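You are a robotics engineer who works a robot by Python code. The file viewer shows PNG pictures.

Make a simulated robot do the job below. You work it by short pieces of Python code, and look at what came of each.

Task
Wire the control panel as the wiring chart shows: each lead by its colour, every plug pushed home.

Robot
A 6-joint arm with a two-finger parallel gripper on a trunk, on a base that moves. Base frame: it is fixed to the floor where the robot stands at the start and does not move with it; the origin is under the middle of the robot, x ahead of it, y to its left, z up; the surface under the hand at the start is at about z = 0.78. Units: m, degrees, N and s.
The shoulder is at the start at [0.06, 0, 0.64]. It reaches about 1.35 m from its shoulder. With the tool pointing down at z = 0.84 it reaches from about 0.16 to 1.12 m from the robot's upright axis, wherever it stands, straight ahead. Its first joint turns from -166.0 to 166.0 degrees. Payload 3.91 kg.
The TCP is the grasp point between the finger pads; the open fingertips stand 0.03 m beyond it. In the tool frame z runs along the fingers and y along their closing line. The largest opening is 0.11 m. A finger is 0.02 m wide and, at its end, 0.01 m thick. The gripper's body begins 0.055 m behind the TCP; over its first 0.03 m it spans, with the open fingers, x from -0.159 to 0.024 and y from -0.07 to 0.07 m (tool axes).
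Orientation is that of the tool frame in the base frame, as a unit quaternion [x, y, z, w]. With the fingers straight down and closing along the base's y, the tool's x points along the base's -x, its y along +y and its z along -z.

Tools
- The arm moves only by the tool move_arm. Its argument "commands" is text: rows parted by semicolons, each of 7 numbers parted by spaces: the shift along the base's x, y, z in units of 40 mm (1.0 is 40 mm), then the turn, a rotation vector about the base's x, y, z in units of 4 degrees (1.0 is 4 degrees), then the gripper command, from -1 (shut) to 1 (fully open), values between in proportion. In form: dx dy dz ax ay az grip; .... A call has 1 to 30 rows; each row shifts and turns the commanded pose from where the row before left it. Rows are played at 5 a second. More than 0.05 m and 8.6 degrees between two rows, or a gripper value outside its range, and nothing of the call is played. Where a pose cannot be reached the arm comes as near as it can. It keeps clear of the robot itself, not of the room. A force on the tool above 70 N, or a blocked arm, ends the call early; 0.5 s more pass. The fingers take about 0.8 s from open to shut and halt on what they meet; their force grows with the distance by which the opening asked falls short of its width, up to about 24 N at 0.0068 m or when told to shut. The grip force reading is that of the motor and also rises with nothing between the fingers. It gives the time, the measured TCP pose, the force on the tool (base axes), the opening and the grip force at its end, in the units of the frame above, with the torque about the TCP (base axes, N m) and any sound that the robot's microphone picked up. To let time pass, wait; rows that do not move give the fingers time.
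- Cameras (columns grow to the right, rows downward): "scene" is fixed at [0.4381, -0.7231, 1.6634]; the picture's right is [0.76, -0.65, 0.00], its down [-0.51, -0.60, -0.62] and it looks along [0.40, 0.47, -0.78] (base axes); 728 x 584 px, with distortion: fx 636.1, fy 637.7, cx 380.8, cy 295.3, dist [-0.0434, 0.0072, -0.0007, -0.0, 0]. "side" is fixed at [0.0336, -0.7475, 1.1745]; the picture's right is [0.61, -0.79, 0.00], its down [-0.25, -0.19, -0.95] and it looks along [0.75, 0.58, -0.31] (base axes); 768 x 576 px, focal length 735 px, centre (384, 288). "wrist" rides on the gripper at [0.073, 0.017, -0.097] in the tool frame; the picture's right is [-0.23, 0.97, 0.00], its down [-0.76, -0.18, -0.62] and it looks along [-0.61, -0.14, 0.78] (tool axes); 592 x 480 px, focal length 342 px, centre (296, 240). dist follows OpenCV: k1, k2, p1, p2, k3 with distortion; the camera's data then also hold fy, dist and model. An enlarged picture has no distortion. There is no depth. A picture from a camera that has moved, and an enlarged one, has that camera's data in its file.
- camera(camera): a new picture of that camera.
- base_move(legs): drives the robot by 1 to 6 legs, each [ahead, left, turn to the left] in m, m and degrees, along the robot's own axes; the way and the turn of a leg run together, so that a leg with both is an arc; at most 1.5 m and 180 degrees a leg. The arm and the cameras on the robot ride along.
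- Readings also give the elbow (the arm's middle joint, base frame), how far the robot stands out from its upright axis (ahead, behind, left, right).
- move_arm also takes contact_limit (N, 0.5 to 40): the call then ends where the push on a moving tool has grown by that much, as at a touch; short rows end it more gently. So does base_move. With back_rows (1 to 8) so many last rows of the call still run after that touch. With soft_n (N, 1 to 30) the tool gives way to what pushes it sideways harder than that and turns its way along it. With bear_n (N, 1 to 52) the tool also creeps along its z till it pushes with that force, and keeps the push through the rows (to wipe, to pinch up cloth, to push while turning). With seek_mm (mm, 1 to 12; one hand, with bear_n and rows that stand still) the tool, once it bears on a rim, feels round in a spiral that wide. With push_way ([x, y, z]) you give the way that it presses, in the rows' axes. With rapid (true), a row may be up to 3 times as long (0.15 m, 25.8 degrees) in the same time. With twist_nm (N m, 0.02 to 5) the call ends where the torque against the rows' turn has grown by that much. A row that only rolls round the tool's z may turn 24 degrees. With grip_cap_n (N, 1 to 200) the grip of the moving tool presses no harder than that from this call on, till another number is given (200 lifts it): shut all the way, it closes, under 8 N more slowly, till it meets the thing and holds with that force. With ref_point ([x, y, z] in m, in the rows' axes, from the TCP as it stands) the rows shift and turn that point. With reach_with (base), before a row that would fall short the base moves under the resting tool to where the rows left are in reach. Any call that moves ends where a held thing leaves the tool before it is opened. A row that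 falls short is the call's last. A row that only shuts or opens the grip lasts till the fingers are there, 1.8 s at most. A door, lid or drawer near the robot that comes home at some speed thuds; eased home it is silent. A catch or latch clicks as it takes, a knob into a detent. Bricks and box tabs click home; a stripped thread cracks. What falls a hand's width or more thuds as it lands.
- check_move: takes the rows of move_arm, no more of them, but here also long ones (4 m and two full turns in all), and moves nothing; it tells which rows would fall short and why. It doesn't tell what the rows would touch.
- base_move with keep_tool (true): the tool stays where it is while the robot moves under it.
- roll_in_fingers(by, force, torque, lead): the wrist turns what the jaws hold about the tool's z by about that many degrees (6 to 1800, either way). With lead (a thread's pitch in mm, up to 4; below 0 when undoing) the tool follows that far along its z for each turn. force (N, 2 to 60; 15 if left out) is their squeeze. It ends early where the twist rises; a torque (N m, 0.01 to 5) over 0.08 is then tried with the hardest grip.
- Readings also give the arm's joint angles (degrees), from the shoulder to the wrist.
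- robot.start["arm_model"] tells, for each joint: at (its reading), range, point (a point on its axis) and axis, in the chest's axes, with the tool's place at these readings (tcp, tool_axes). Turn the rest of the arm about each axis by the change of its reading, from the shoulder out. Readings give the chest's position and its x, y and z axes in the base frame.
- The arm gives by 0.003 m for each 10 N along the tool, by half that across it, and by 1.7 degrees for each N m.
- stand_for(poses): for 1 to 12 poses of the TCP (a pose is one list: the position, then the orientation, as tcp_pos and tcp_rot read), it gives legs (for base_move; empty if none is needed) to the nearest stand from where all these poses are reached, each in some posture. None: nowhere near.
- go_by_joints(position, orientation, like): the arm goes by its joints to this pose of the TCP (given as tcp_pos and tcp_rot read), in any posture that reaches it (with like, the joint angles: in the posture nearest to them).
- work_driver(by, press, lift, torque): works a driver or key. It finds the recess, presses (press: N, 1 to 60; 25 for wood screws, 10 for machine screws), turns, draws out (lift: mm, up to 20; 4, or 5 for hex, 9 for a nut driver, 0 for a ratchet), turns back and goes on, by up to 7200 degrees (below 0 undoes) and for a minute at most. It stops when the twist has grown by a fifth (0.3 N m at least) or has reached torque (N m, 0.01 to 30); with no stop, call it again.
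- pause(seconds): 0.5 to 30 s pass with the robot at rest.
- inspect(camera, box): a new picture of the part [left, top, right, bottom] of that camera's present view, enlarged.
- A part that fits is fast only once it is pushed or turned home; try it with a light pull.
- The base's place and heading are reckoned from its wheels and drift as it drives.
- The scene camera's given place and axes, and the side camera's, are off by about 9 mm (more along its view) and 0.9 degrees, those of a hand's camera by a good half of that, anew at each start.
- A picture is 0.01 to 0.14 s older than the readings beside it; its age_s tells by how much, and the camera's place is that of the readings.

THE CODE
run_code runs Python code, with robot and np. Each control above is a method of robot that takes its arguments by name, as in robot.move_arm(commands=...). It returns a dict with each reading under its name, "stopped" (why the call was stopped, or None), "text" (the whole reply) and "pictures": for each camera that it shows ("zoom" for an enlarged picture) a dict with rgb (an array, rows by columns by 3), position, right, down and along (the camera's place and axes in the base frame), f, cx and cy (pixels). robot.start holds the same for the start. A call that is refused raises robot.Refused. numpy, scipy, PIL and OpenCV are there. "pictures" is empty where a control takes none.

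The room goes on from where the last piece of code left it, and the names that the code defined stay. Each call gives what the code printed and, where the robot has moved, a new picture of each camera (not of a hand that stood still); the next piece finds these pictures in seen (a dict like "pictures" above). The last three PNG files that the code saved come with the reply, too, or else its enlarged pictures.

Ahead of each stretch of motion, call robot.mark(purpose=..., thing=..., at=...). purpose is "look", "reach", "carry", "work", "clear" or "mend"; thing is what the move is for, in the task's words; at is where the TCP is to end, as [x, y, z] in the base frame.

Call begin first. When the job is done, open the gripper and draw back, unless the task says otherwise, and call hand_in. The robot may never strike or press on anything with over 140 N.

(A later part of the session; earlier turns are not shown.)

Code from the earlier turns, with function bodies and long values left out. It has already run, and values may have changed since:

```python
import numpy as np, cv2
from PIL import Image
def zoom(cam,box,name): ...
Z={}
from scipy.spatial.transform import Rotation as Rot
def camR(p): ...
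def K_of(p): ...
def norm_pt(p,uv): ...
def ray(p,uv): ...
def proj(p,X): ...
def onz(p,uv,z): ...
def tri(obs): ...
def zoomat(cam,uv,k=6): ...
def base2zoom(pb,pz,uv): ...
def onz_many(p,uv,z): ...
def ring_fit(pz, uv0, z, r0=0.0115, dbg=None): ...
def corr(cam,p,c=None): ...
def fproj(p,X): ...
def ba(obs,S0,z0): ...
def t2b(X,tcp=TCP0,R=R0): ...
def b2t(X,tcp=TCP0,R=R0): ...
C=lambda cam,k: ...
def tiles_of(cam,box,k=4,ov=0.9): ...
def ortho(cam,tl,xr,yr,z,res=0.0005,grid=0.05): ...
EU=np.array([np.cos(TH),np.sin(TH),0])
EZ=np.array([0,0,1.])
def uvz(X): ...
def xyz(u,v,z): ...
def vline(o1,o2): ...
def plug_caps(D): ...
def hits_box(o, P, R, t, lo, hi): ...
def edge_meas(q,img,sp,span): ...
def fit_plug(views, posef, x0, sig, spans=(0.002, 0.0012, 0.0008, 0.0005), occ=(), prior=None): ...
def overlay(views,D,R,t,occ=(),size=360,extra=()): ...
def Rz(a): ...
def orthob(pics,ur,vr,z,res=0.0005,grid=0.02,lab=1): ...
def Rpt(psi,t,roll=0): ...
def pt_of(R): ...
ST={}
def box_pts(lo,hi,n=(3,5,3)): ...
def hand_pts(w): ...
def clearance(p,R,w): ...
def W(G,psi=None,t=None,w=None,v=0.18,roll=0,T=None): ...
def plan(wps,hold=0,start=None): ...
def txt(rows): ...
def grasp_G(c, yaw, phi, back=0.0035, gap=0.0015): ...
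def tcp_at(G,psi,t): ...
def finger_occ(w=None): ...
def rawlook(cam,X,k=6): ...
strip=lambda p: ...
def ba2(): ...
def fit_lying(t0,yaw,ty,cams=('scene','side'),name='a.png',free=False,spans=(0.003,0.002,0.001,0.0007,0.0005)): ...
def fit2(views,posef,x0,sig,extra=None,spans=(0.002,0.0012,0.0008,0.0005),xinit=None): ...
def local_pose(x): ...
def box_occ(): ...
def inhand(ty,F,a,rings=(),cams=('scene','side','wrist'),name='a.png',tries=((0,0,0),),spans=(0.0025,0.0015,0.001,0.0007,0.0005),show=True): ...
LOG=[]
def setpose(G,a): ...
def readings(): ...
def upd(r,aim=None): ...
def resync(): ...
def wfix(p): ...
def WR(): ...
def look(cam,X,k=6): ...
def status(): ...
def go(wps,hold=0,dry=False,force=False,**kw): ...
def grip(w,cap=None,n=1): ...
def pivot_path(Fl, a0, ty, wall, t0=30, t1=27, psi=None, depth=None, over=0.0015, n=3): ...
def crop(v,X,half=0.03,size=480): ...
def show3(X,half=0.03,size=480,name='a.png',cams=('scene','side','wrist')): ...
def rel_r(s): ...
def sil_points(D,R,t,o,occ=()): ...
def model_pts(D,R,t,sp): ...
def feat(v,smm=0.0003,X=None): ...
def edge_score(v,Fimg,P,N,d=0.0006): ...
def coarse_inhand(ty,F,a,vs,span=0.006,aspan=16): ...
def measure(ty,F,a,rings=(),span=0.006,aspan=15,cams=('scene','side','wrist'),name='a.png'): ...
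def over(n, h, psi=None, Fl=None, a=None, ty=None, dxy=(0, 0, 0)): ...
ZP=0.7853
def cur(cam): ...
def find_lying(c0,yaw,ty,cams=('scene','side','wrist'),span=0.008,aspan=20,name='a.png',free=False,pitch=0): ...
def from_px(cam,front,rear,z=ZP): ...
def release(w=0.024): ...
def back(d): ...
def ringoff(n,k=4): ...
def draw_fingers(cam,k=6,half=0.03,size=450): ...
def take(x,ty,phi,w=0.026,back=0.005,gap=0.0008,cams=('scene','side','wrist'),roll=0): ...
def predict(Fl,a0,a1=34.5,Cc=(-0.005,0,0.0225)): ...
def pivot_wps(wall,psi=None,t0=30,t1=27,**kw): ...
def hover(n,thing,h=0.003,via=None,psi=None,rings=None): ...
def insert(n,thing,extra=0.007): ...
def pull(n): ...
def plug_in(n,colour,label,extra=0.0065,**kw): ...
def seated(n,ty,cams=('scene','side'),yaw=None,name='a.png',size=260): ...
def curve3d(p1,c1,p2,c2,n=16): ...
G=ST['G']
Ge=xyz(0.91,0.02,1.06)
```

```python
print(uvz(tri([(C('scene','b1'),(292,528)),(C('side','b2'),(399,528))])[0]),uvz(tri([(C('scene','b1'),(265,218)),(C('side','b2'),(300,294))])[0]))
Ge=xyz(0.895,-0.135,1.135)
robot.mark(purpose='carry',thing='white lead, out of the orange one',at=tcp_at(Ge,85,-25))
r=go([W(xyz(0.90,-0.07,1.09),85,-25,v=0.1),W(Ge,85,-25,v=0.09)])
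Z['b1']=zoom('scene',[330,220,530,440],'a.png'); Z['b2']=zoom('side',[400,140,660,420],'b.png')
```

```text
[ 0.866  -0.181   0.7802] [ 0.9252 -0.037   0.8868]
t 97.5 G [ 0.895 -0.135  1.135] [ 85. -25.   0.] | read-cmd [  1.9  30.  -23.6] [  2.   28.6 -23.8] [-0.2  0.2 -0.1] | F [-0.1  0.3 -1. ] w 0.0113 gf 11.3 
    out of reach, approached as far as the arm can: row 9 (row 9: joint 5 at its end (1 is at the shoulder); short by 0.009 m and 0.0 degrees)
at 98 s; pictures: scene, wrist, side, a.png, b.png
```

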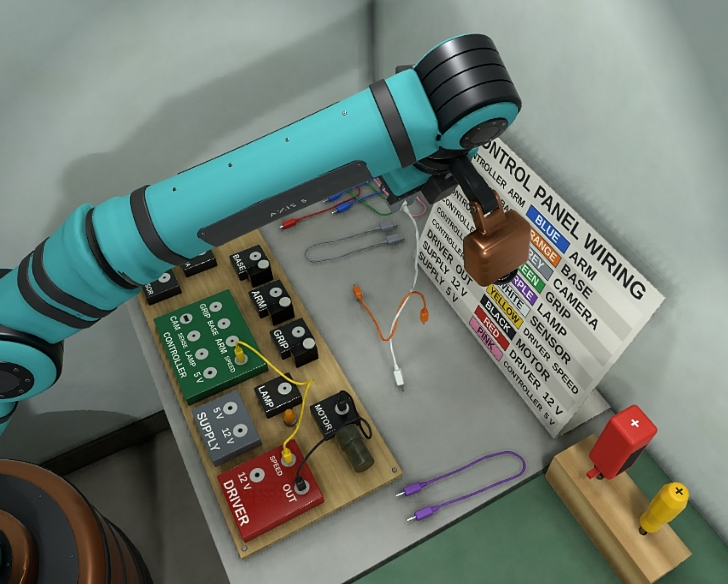

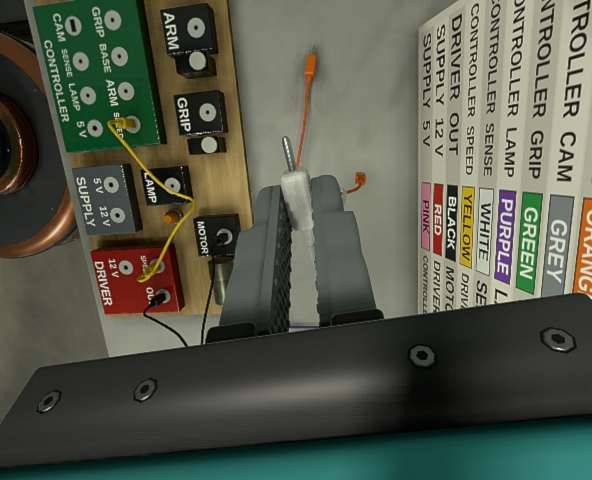

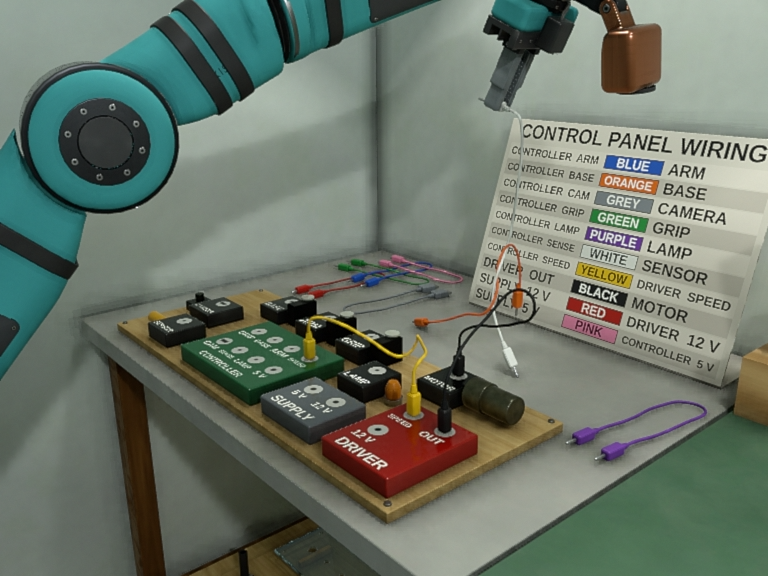

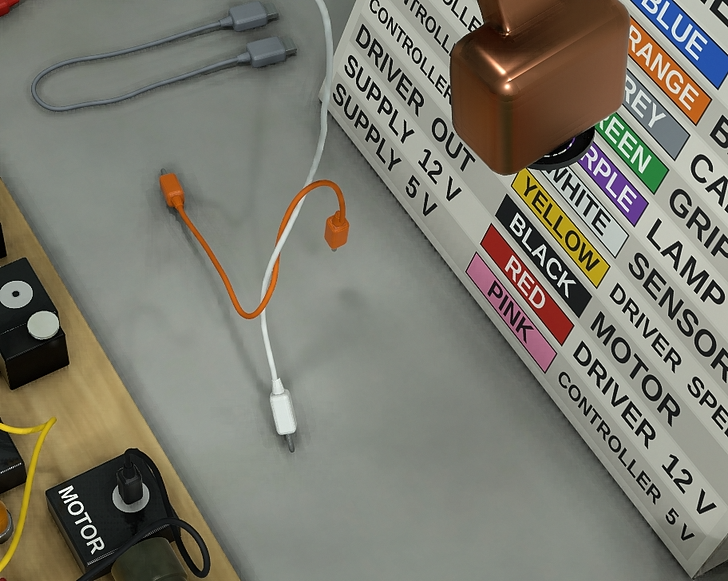

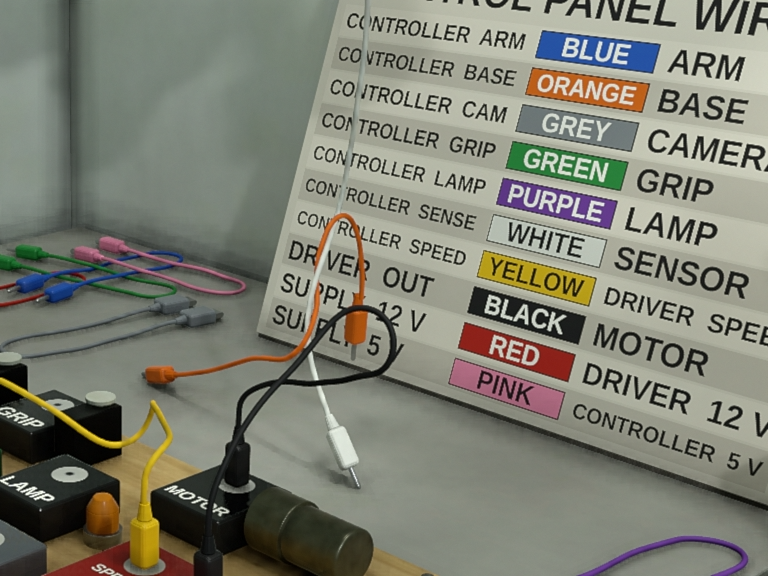

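```python
print(ST['r']['text'])
print(robot.check_move(commands='0 0 0 0 0 0 -1')['text'])
for a,b in [((163,170),(143,374)),((325,183),(342,216)),((334,250),(354,358)),((255,315),(305,348)),((292,450),(358,487))]:
    X,e=tri([(C('scene','b1'),a),(C('side','b2'),b)]); print(uvz(X),e[0])
Image.fromarray(np.zeros((8,8,3),np.uint8)).save('a.png')
```

```text
time_s: 97.5
tcp_pos: [0.8527, -0.3056, 1.1341]
tcp_rot: [0.721, 0.658, 0.159, -0.144]
wrist_force: [0.0, 0.3, -1.0]
wrist_torque: [0.03, 0.0, -0.01]
grip_width: 0.0113
grip_force: 11.3
joint angles: [26.5, 33.3, 0.0, 38.4, 25.6, 115.1, 78.3]
elbow: [0.384, -0.163, 1.113]
out of reach, approached as far as the arm can: row 9 (row 9: joint 5 at its end (1 is at the shoulder); short by 0.009 m and 0.0 degrees)
joints allow a turn about the tool's z of: [50.0, -210.0]
robot x, y, heading: [0.0038, -0.0023, 0.1]
stands out: [0.909, 0.304, 0.305, 0.487]
chest position: [0.0635, -0.001, 0.6378]
chest axes: [[1.0, 0.0001, -0.0051], [-0.0001, 1.0, 0.002], [0.0051, -0.002, 1.0]]
every row is in reach
[0.896  0.0495 0.781 ] 1.8638666456522798e-05
[ 0.921  -0.1129  0.9285] 0.0010186200887454403
[ 0.9483 -0.0974  0.8238] 0.005896407748607944
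[ 0.8675 -0.1317  0.8572] 0.00042034467313837464
[ 0.8652 -0.1819  0.7806] 0.00023082416616333136
at 100 s; pictures: scene, wrist, side, a.png
```

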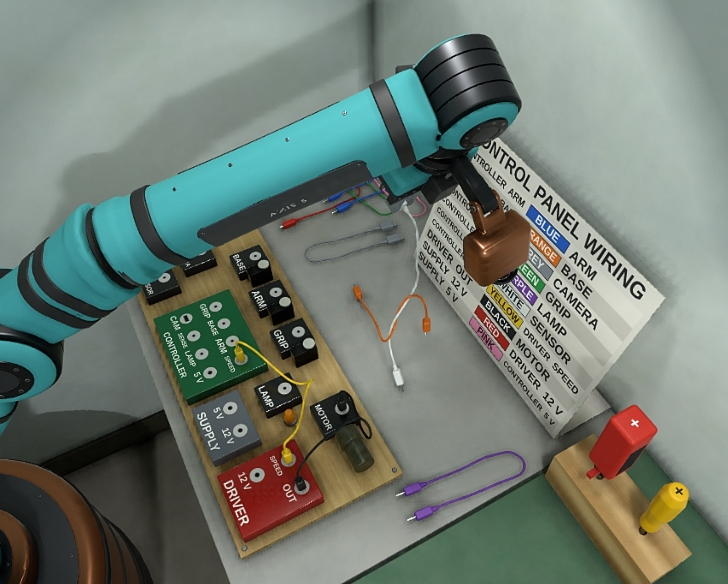

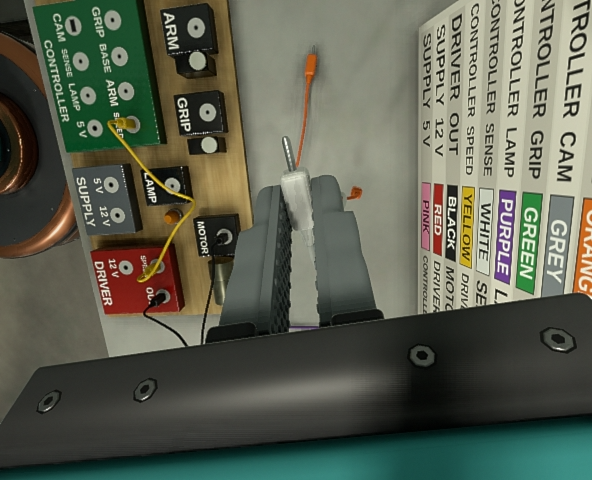

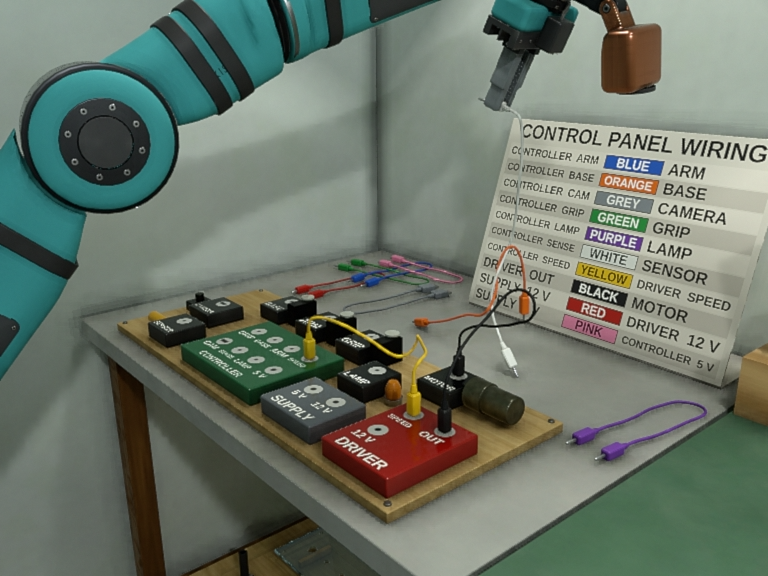

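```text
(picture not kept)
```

```python
def resync():
    G1,a1,G2,a2=readings(); L=LOG[-12:]; L=[l for l in L if np.abs(l[2]).max()<3.2]
    b=np.mean([(l[2]+l[3])/2 for l in L],0)/1000; ba=np.mean([l[4] for l in L],0)
    setpose((G1+G2)/2-xyz(*b),(a1+a2)/2-ba)
resync(); print(uvz(ST['G']),ST['a'])
def reach_ok(rows):
    # check long paths in thinned form
    R=rows.copy()
    while len(R)>30:
        out=[]
        for i in range(0,len(R),2):
            if i+1==len(R): out.append(R[i]); continue
            rv=(Rot.from_rotvec(R[i+1,3:6]*4,degrees=True)*Rot.from_rotvec(R[i,3:6]*4,degrees=True)).as_rotvec(degrees=True)/4
            out.append(np.r_[R[i,:3]+R[i+1,:3],rv,R[i+1,6]])
        R=np.array(out)
    return robot.check_move(commands=txt(R))['text']
def go(wps,hold=0,dry=False,force=False,**kw):
    pl=plan(wps,hold); rows=pl['rows']
    bad={k:v for k,v in pl['cl'].items() if v[0]<(0.0003 if k=='finger' else 0.008)}
    ck=reach_ok(rows) if len(rows)>6 else 'every row is in reach'
    if dry: print(len(rows),'rows',pl['cl'],ck); return pl
    if bad and not force: raise Exception('clearance %s'%bad)
    if 'every row is in reach' not in ck: raise Exception(ck)
    for i in range(0,len(rows),30):
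        r=robot.move_arm(commands=txt(rows[i:i+30]),**kw)
        if r['stopped']: break
    ST['w']=pl['end'][6]; upd(r,pl['end']); status()
    if r['stopped'] or 'out of reach' in r['text']: resync(); print('   resynced to',uvz(ST['G']),ST['a'])
    return r
Ge=xyz(0.93,-0.06,1.22)
wp=[W(xyz(0.905,-0.10,1.125),62,-25,v=0.08),W(xyz(0.92,-0.08,1.175),35,-28,v=0.08),W(Ge,8,-30,v=0.08)]
robot.mark(purpose='carry',thing='white lead, out of the orange one',at=tcp_at(Ge,8,-30))
r=go(wp)
Z['b1']=zoom('scene',[330,200,530,420],'a.png'); Z['b2']=zoom('side',[380,100,640,400],'b.png')
```

```text
[ 0.8975 -0.1044  1.1102] [ 84.9609 -24.8133  -0.0101]
t 103.3 G [ 0.93 -0.06  1.22] [  8. -30.   0.] | read-cmd [-0.5 -0.7  0.9] [-1.9 -1.7  1.2] [-0.3 -0.1 -0.3] | F [ 0.  -0.2 -0.1] w 0.0113 gf 10.7
at 104 s; pictures: scene, wrist, side, a.png, b.png
```

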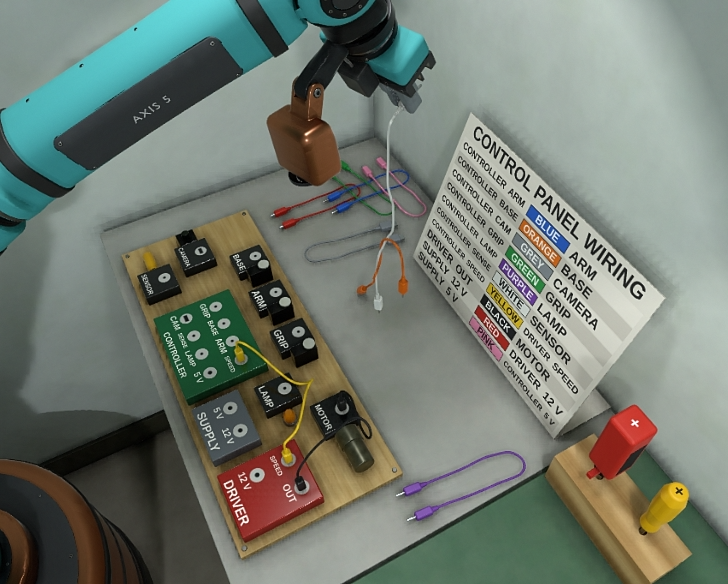

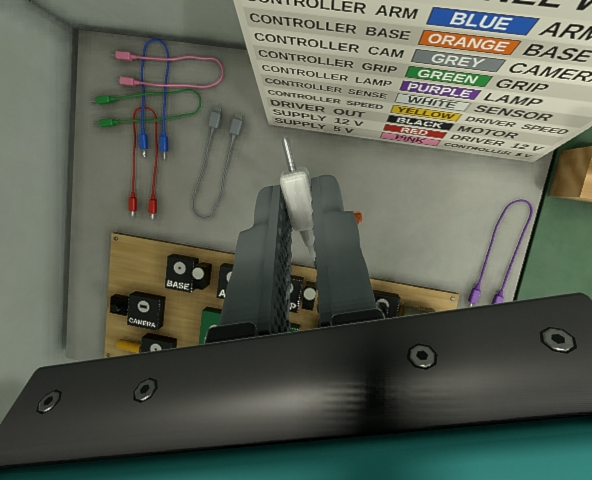

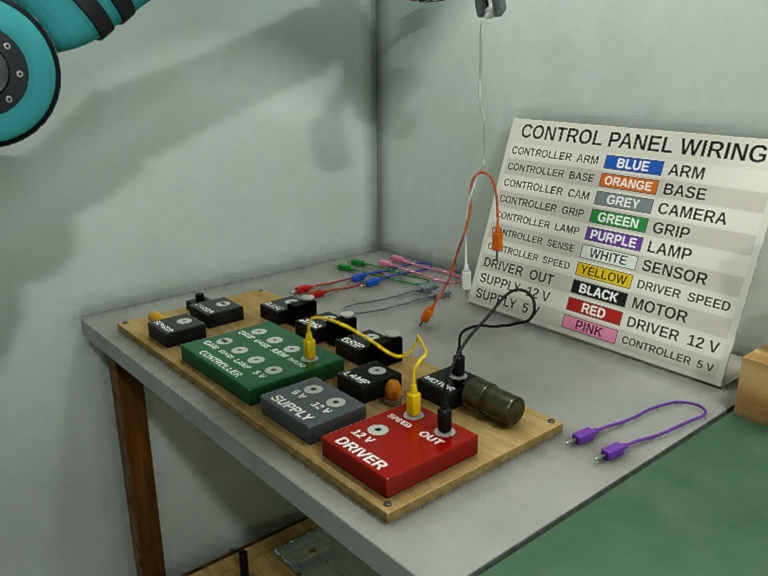

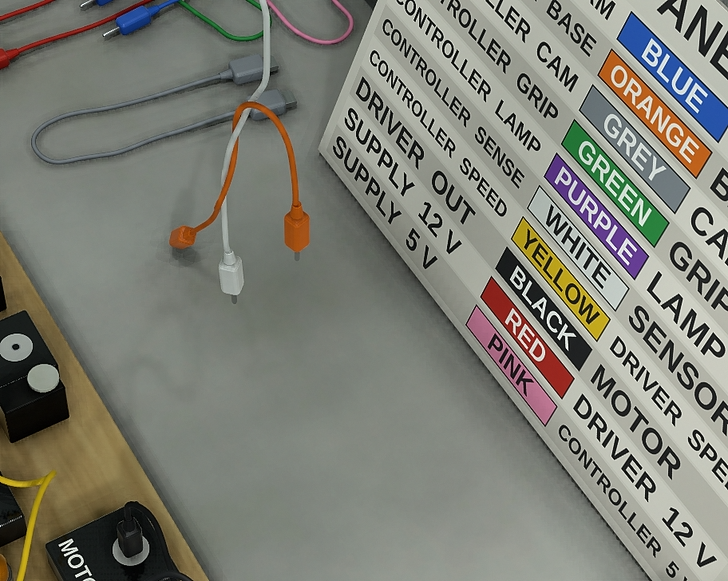

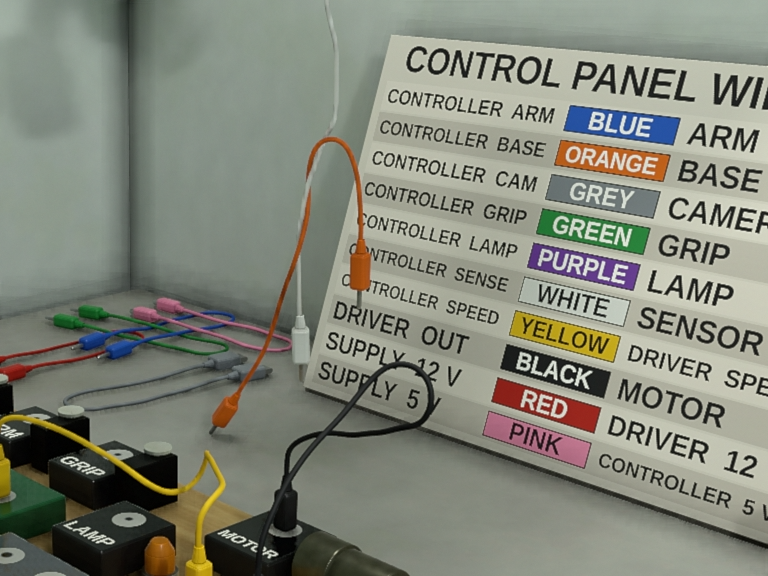

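```python
for a,b in [((178,252),(211,434)),((250,105),(330,140)),((297,262),(360,310)),((235,302),(301,382))]:
    X,e=tri([(C('scene','b1'),a),(C('side','b2'),b)]); print(uvz(X),round(e[0],4))
Ge=xyz(0.865,-0.01,1.21)
wp=[W(xyz(0.945,-0.16,1.225),8,-30,v=0.09),W(xyz(0.995,-0.10,1.215),8,-30,v=0.08),W(xyz(0.985,-0.02,1.21),8,-30,v=0.08),W(xyz(0.925,0.015,1.21),8,-30,v=0.08),W(Ge,8,-30,v=0.08)]
robot.mark(purpose='carry',thing='white lead, out of the orange one',at=tcp_at(Ge,8,-30))
r=go(wp)
Z['b1']=zoom('scene',[300,200,500,420],'a.png'); Z['b2']=zoom('side',[330,100,590,400],'b.png')
```

```text
[0.8918 0.0248 0.7812] 0.003
[ 0.8895 -0.0854  1.0242] 0.0014
[ 0.9063 -0.1068  0.9073] 0.0016
[ 0.8802 -0.079   0.8536] 0.0022
t 109.8 G [ 0.865 -0.01   1.21 ] [  8. -30.   0.] | read-cmd [-0.5 -1.4  1.4] [ 0.2 -1.1  1.3] [-0.3 -0.1 -0.3] | F [-0.7 -0.1 -0.7] w 0.0113 gf 10.7
at 111 s; pictures: scene, wrist, side, a.png, b.png
```

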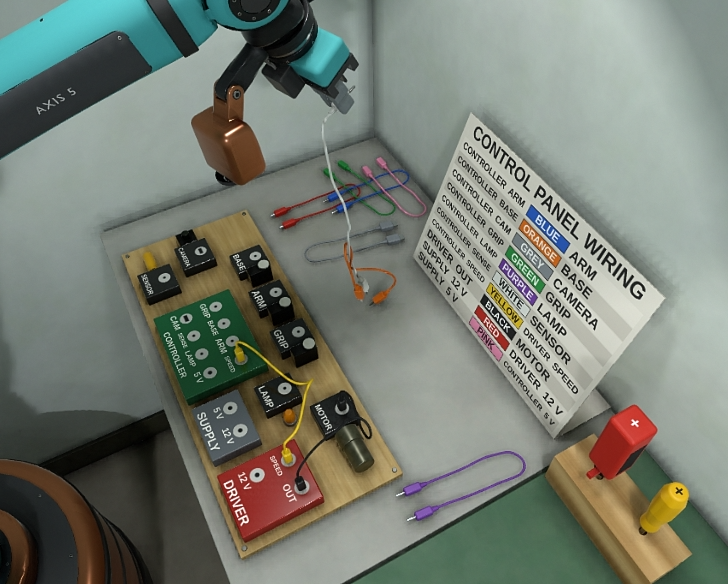

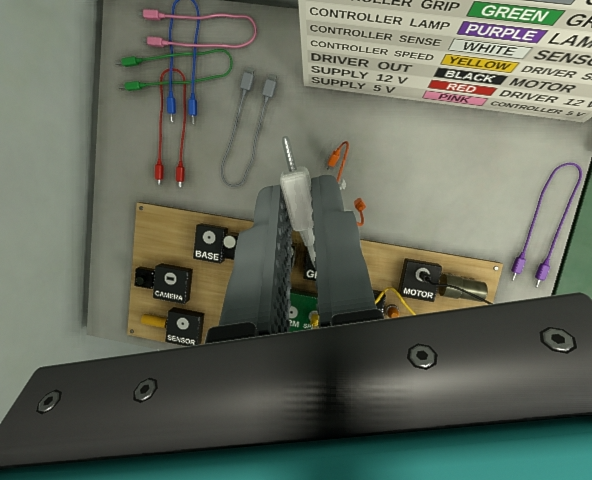

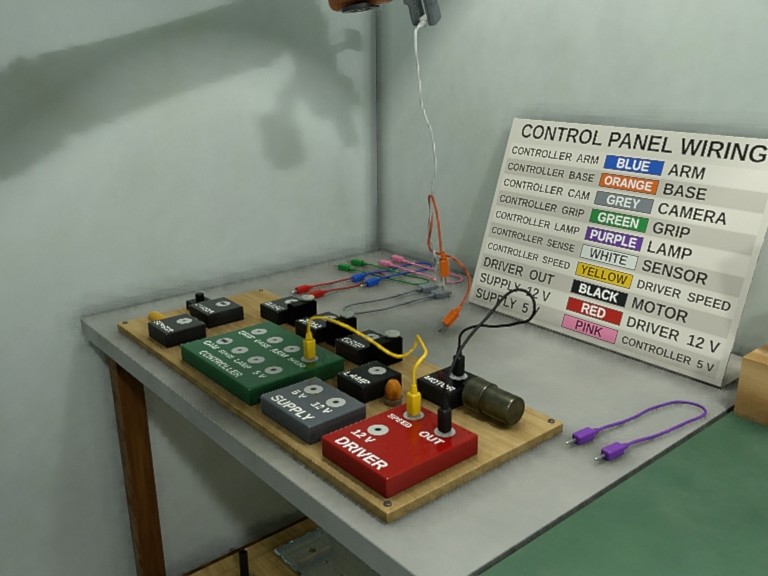

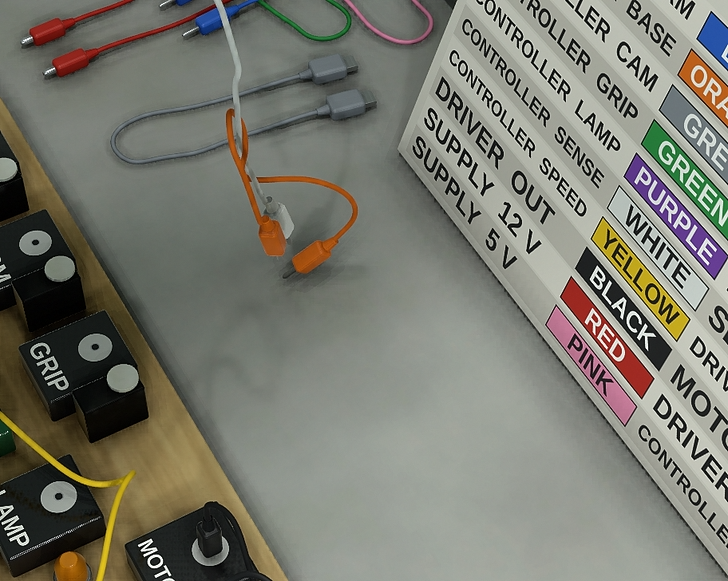

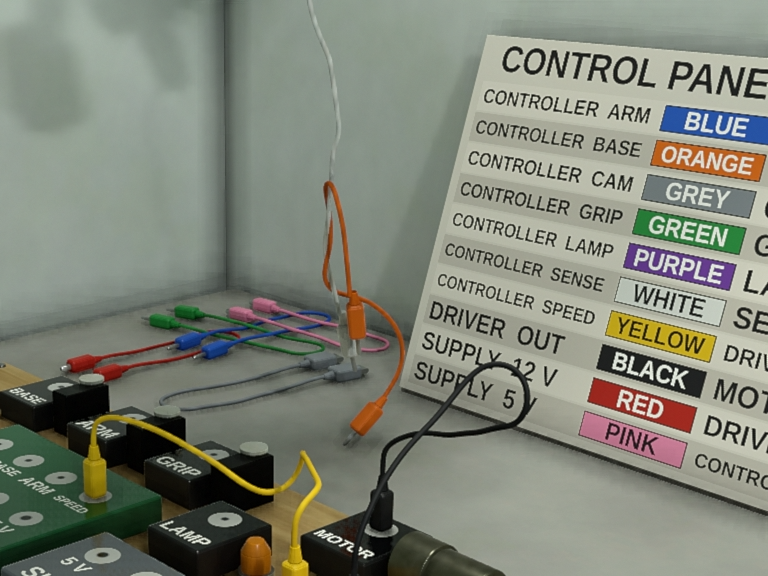

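```python
Z['b1']=zoom('scene',[315,230,415,315],'a.png'); Z['b2']=zoom('side',[390,180,500,300],'b.png')
```

```text
at 113 s; pictures: a.png, b.png
```

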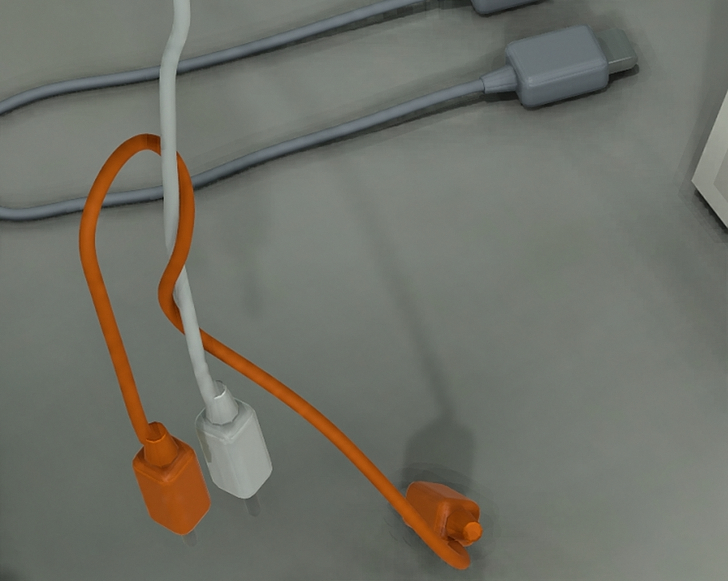

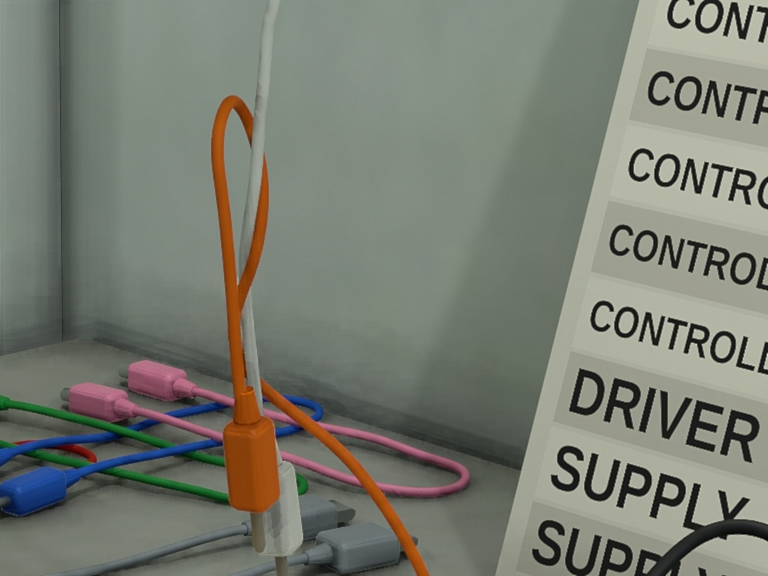

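```python
Ge=grasp_G(xyz(0.952,-0.185,ZP),80,10,back=0.003,gap=0.002)
wp=[W(xyz(0.915,-0.035,1.15),8,-28,v=0.09),W(xyz(0.93,-0.13,1.06),12,-22,v=0.1),W(xyz(0.935,-0.21,0.96),35,-15,v=0.1),W(Ge+xyz(-0.004,-0.02,0.06),72,-10,v=0.1),W(Ge,80,-10,v=0.06)]
robot.mark(purpose='mend',thing='white lead: lay it down so that the orange one can be lifted off',at=tcp_at(Ge,80,-10))
pl=go(wp,dry=True)
Z['b1']=zoom('scene',[315,230,415,315],'a.png')
```

```text
33 rows {'finger': (0.002, 'table'), 'body': (0.0241, 'chart'), 'copper': (-0.0015, 'holder'), 'cam': (0.074, 'chart'), 'wrist': (0.0551, 'chart')} every row is in reach
at 114 s; pictures: scene, wrist, side, a.png
```

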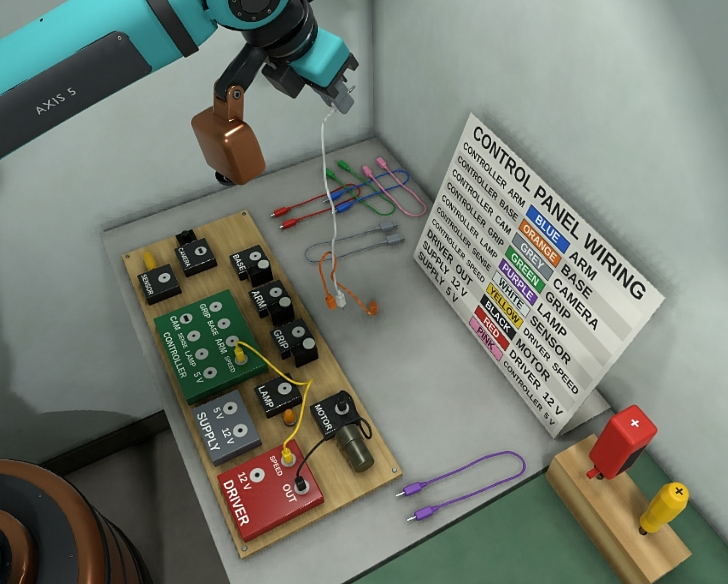

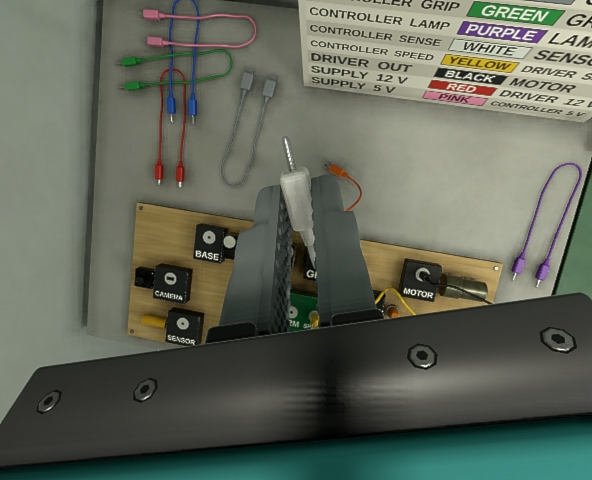

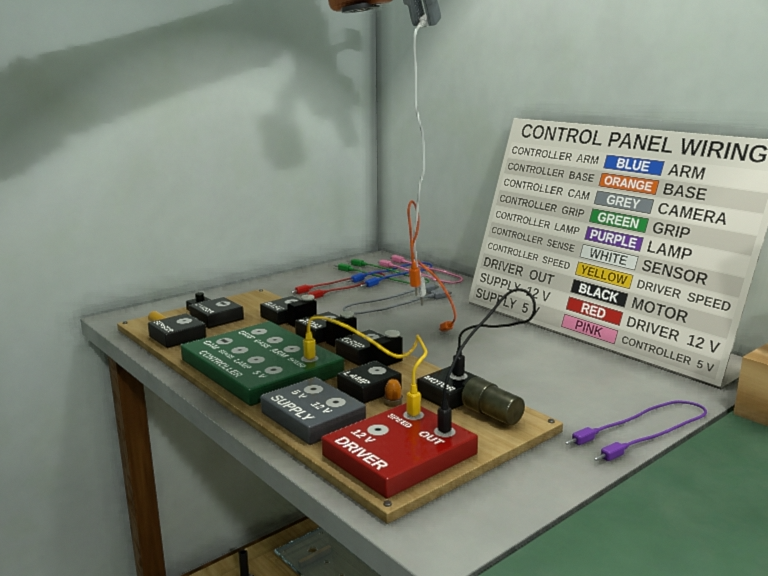

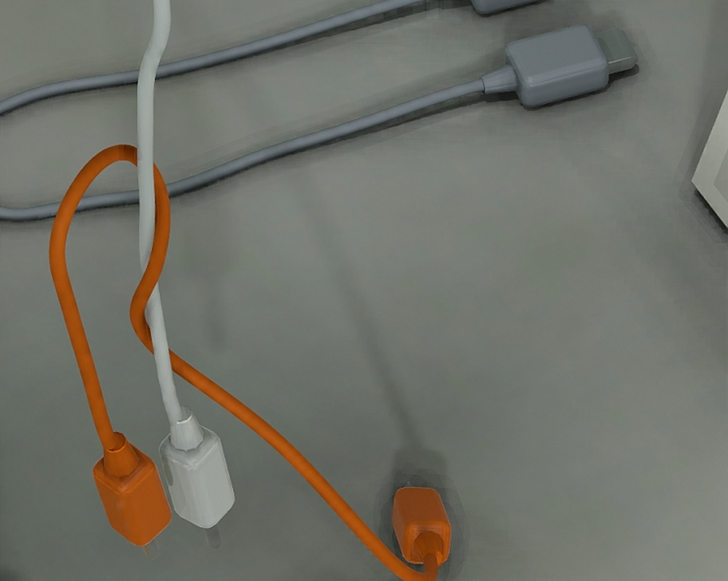

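```python
Ge=grasp_G(xyz(0.955,-0.16,ZP),80,10,back=0.003,gap=0.002)
wp=[W(xyz(0.915,-0.03,1.15),8,-28,v=0.09),W(xyz(0.925,-0.13,1.06),12,-22,v=0.1),W(xyz(0.925,-0.205,0.97),32,-14,v=0.1),W(Ge+xyz(-0.008,-0.02,0.07),68,-8,v=0.1),W(Ge,80,-10,v=0.06)]
robot.mark(purpose='mend',thing='white lead: lay it down so that the orange one can be lifted off',at=tcp_at(Ge,80,-10))
r=go(wp)
Z['b1']=zoom('scene',[330,270,500,410],'a.png'); Z['b2']=zoom('side',[400,270,600,420],'b.png')
```

```text
t 121.7 G [ 0.9551 -0.163   0.788 ] [ 80. -10.   0.] | read-cmd [-0.1  1.5 -0.6] [-0.4 -0.4  0.8] [-0.4 -0.  -0.5] | F [ 0.3 -0.3  0.1] w 0.0113 gf 10.7
at 122 s; pictures: scene, wrist, side, a.png, b.png
```

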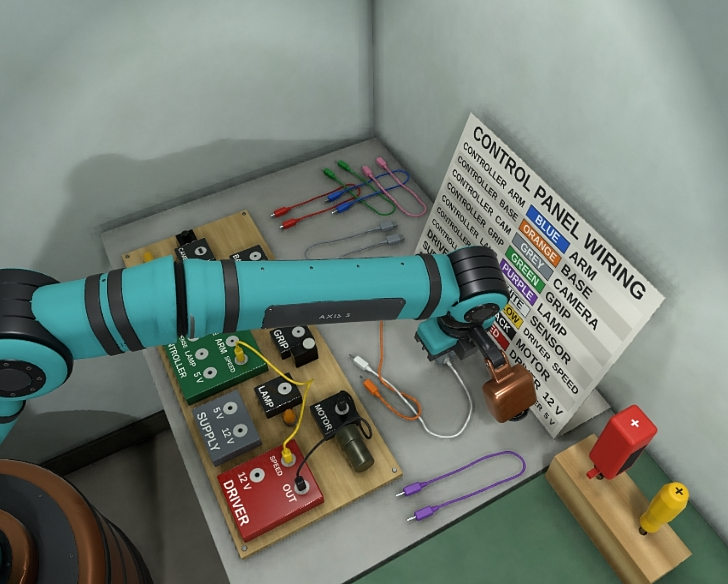

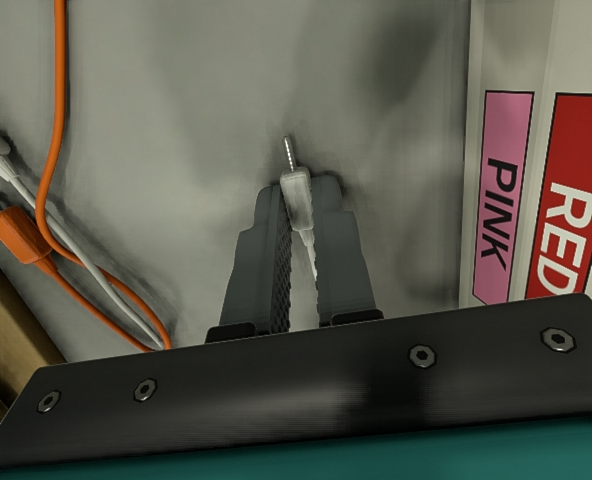

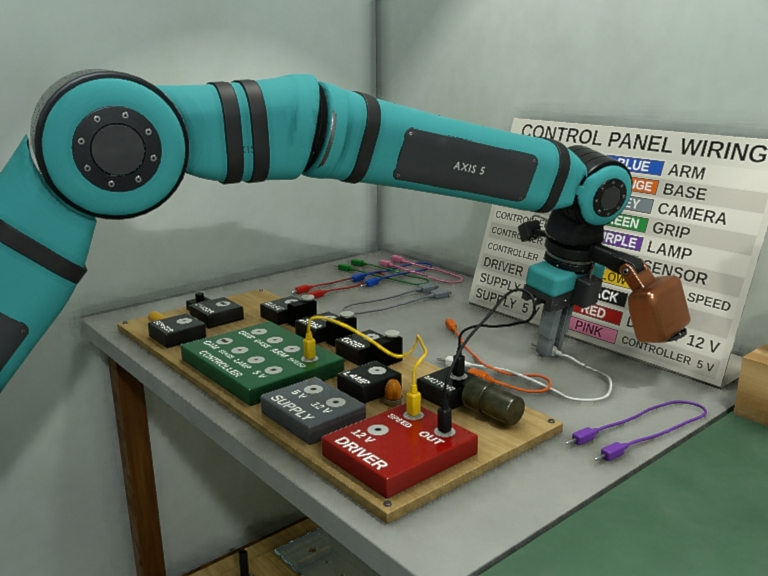

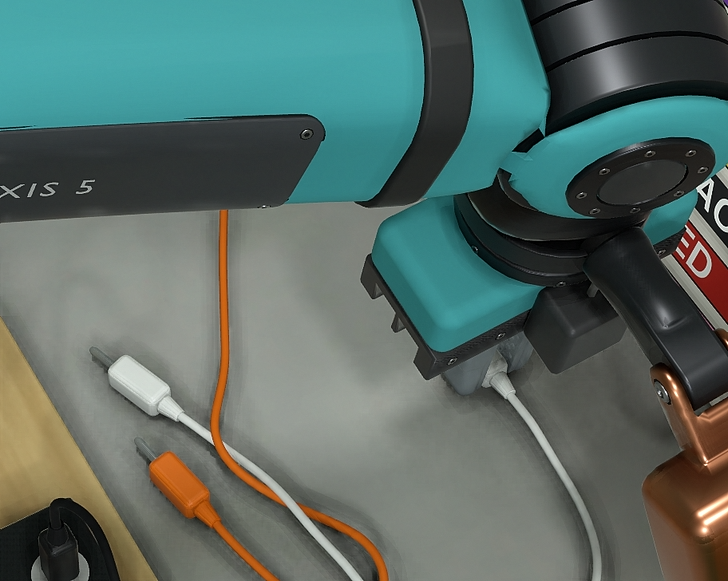

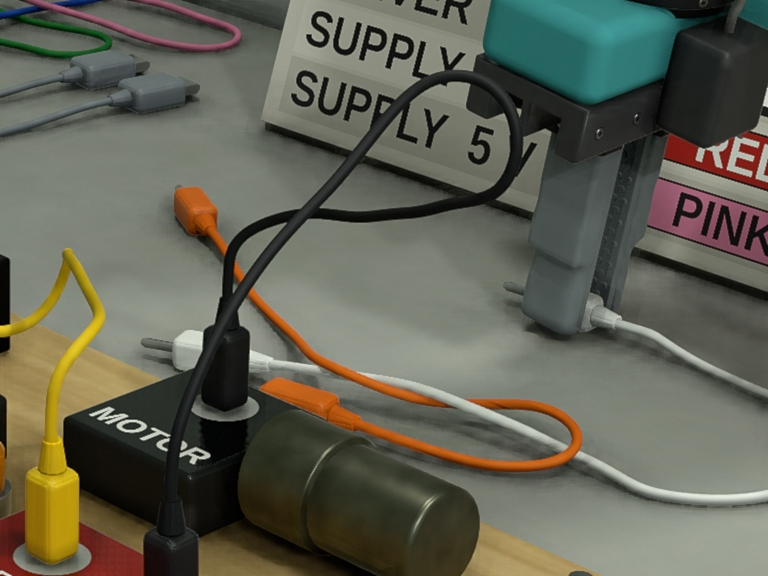

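```python
p=C('scene','b1')
def from_zoom(p,front,rear,z=ZP):
    a,b=onz(p,front,z),onz(p,rear,z); d=a-b
    return (a+b)/2,np.degrees(np.arctan2(d[1],d[0]))%360
c0,yaw=from_zoom(p,(157,460),(203,510)); print(uvz(c0),yaw)
xo=find_lying(c0,yaw,'thin',('scene',),span=0.004,aspan=10,name='a.png')
c0,yaw=from_zoom(p,(114,364),(163,403)); xw2=find_lying(c0,yaw,'thin',('scene',),span=0.004,aspan=10,name=None)
TL=[corr('scene',q) for q in tiles_of('scene',[330,310,520,460],4)]
Image.fromarray(orthob(TL,(0.76,1.02),(-0.36,0.04),0.783,0.0005)).save('b.png')
```

```text
[ 0.8224 -0.154   0.7853] 88.29439177399085
plug uvz [ 0.8222 -0.1534  0.7853] yaw,pitch,roll [89.2 -0.  -0. ] {'scene': '62/65'}
plug uvz [ 0.8294 -0.1065  0.7853] yaw,pitch,roll [98. -0. -0.] {'scene': '66/66'}
at 122 s; pictures: a.png, b.png
```

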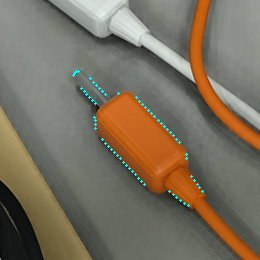

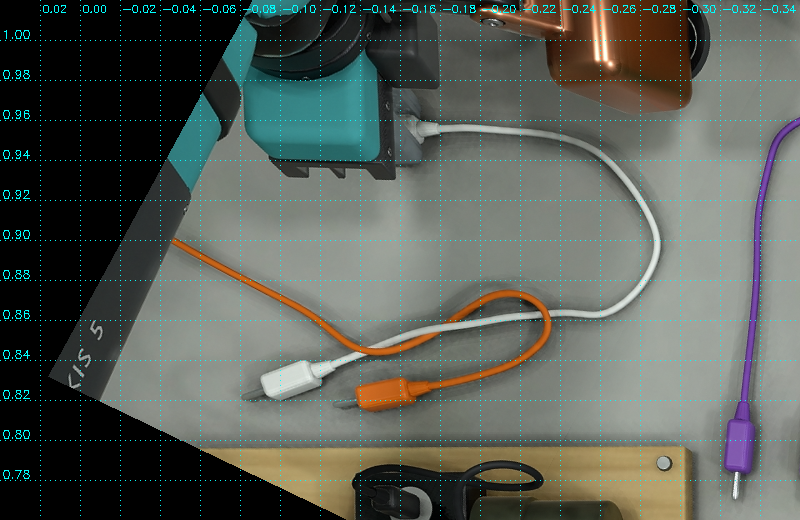

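```python
robot.mark(purpose='clear',thing='white lead',at=tcp_at(back(0.04),*ST['a'][:2]))
grip(0.021)
Gk=grasp_G(xo[:3],xo[3],6,back=0.002,gap=0.0015)+EU*0.0005
robot.mark(purpose='mend',thing='orange lead: lift its short end over the white cable',at=tcp_at(Gk,xo[3],-6))
G=ST['G']
r=go([W(G+EZ*0.03,81,-9,v=0.08),W(xyz(0.885,-0.158,0.835),85,-7),W(Gk+EZ*0.028,xo[3],-6,0.021),W(Gk,xo[3],-6,0.021,v=0.05)])
grip(0,12)
Ge=grasp_G(xyz(0.912,-0.16,ZP),68,6,back=0.002,gap=0.0025)
if ST['r']['grip_width']>0.009:
    r=go([W(Gk+xyz(0.008,0,0.035),xo[3],-6,v=0.07),W(xyz(0.868,-0.16,0.845),80,-6,v=0.07),W(Ge+xyz(-0.004,0,0.028),70,-6,v=0.07),W(Ge,68,-6,v=0.05)])
Z['b1']=zoom('side',[420,290,620,440],'a.png')
```

```text
t 122.2 G [ 0.9551 -0.163   0.788 ] [ 80. -10.   0.] | read-cmd [ 0.1  1.3 -0.4] [-0.2 -0.6  1. ] [-0.5 -0.  -0.4] | F [-0.3  0.1  0.1] w 0.0216 gf 0.0 
t 124.5 G [ 0.8231 -0.1553  0.7868] [89.2 -6.   0. ] | read-cmd [ 0.1 -0.3  0.9] [-1.2 -0.3  3.5] [-0.2 -0.3 -0.3] | F [-0.4  0.   4.2] w 0.0216 gf 0.1 
t 125.5 G [ 0.8231 -0.1553  0.7868] [89.2 -6.   0. ] | read-cmd [-0.5  1.6 -0.2] [-0.  -0.7  0.9] [-0.2 -0.2 -0.6] | F [1.3 0.  4.2] w 0.0114 gf 10.3 
t 128.8 G [ 0.9117 -0.162   0.7878] [68. -6.  0.] | read-cmd [-1.5 -0.4 -0.5] [-0.9 -0.9  1.3] [ 0.1 -0.2 -0.1] | F [ 0.8 -0.1  0.3] w 0.0113 gf 10.8
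at 129 s; pictures: scene, wrist, side, a.png
```

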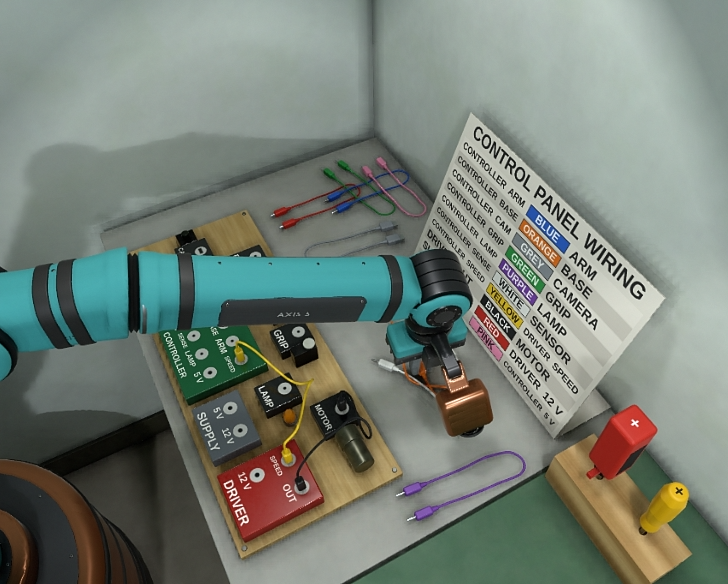

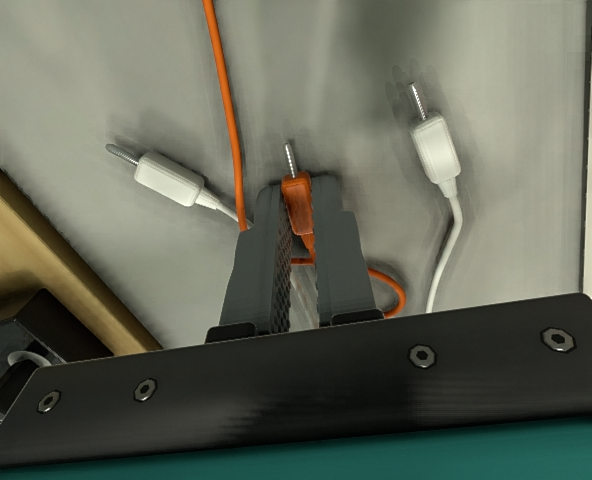

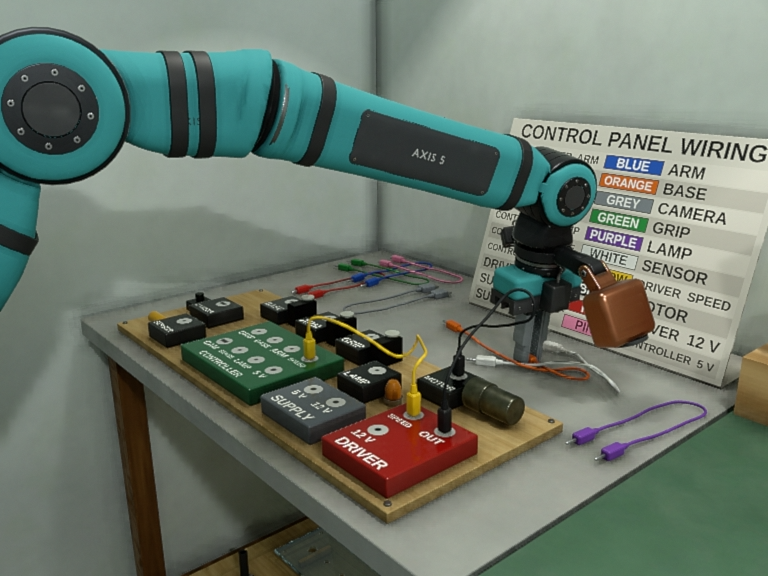

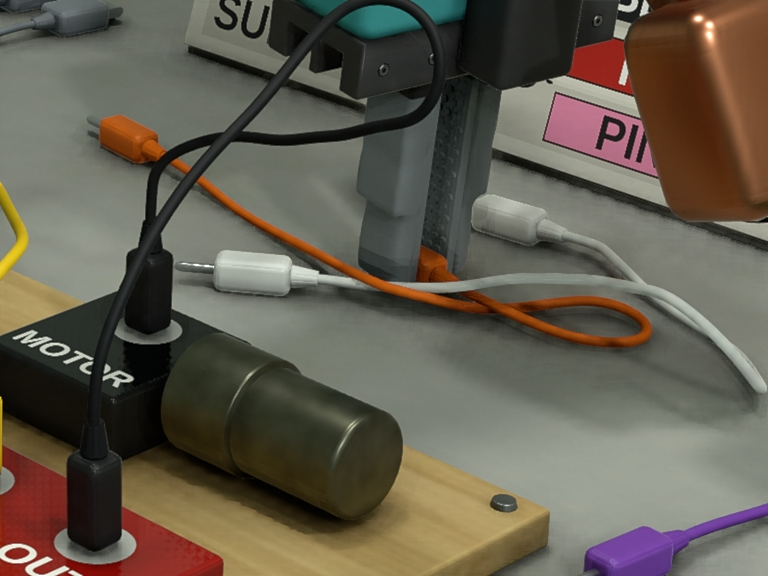

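```python
c0,yaw=from_zoom(C('side','b1'),(107,132),(152,146)); print(uvz(c0),yaw)
xo=find_lying(c0,yaw,'thin',('side',),span=0.006,aspan=20,name='b.png')
robot.mark(purpose='clear',thing='orange lead, short end',at=tcp_at(back(0.04),*ST['a'][:2]))
grip(0.021)
Gk=grasp_G(xo[:3],xo[3],10,back=0.005,gap=0.0012)
robot.mark(purpose='reach',thing='orange lead, first plug',at=tcp_at(Gk,xo[3],-10))
G=ST['G']
r=go([W(G+EZ*0.035,68,-6,v=0.08),W((G+Gk)/2+EZ*0.06,(68+xo[3])/2,-8,0.028),W(Gk+EZ*0.035,xo[3],-10,0.028)])
xo=find_lying(xo[:3],xo[3],'thin',('side','wrist'),span=0.006,aspan=15,name='b.png')
Z['b1']=zoom('scene',[350,310,500,430],'a.png');Z['b2']=zoom('side',[460,320,640,420],'c.png')
```

```text
[ 0.9216 -0.012   0.7853] 84.02960125237857
plug uvz [ 0.9218 -0.0112  0.7853] yaw,pitch,roll [69.6 -0.   0. ] {'side': '51/51'}
t 129.3 G [ 0.9117 -0.162   0.7878] [68. -6.  0.] | read-cmd [-0.7 -0.9 -0.3] [-0.2 -0.4 -0.7] [-0.5 -0.1 -0. ] | F [ 0.  -0.   0.7] w 0.0213 gf 0.1 
t 131.6 G [ 0.9211 -0.0161  0.8222] [ 69.6 -10.    0. ] | read-cmd [-1.1  0.4  0.1] [-1.2 -0.7  0.5] [-0.2 -0.1 -0.4] | F [ 0.3 -0.3  0.2] w 0.0283 gf 0.0 
plug uvz [ 0.9235 -0.0131  0.7852] yaw,pitch,roll [68.8  0.  -0. ] {'side': '7/40', 'wrist': '68/72'}
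at 132 s; pictures: scene, wrist, side, b.png, a.png, c.png
```

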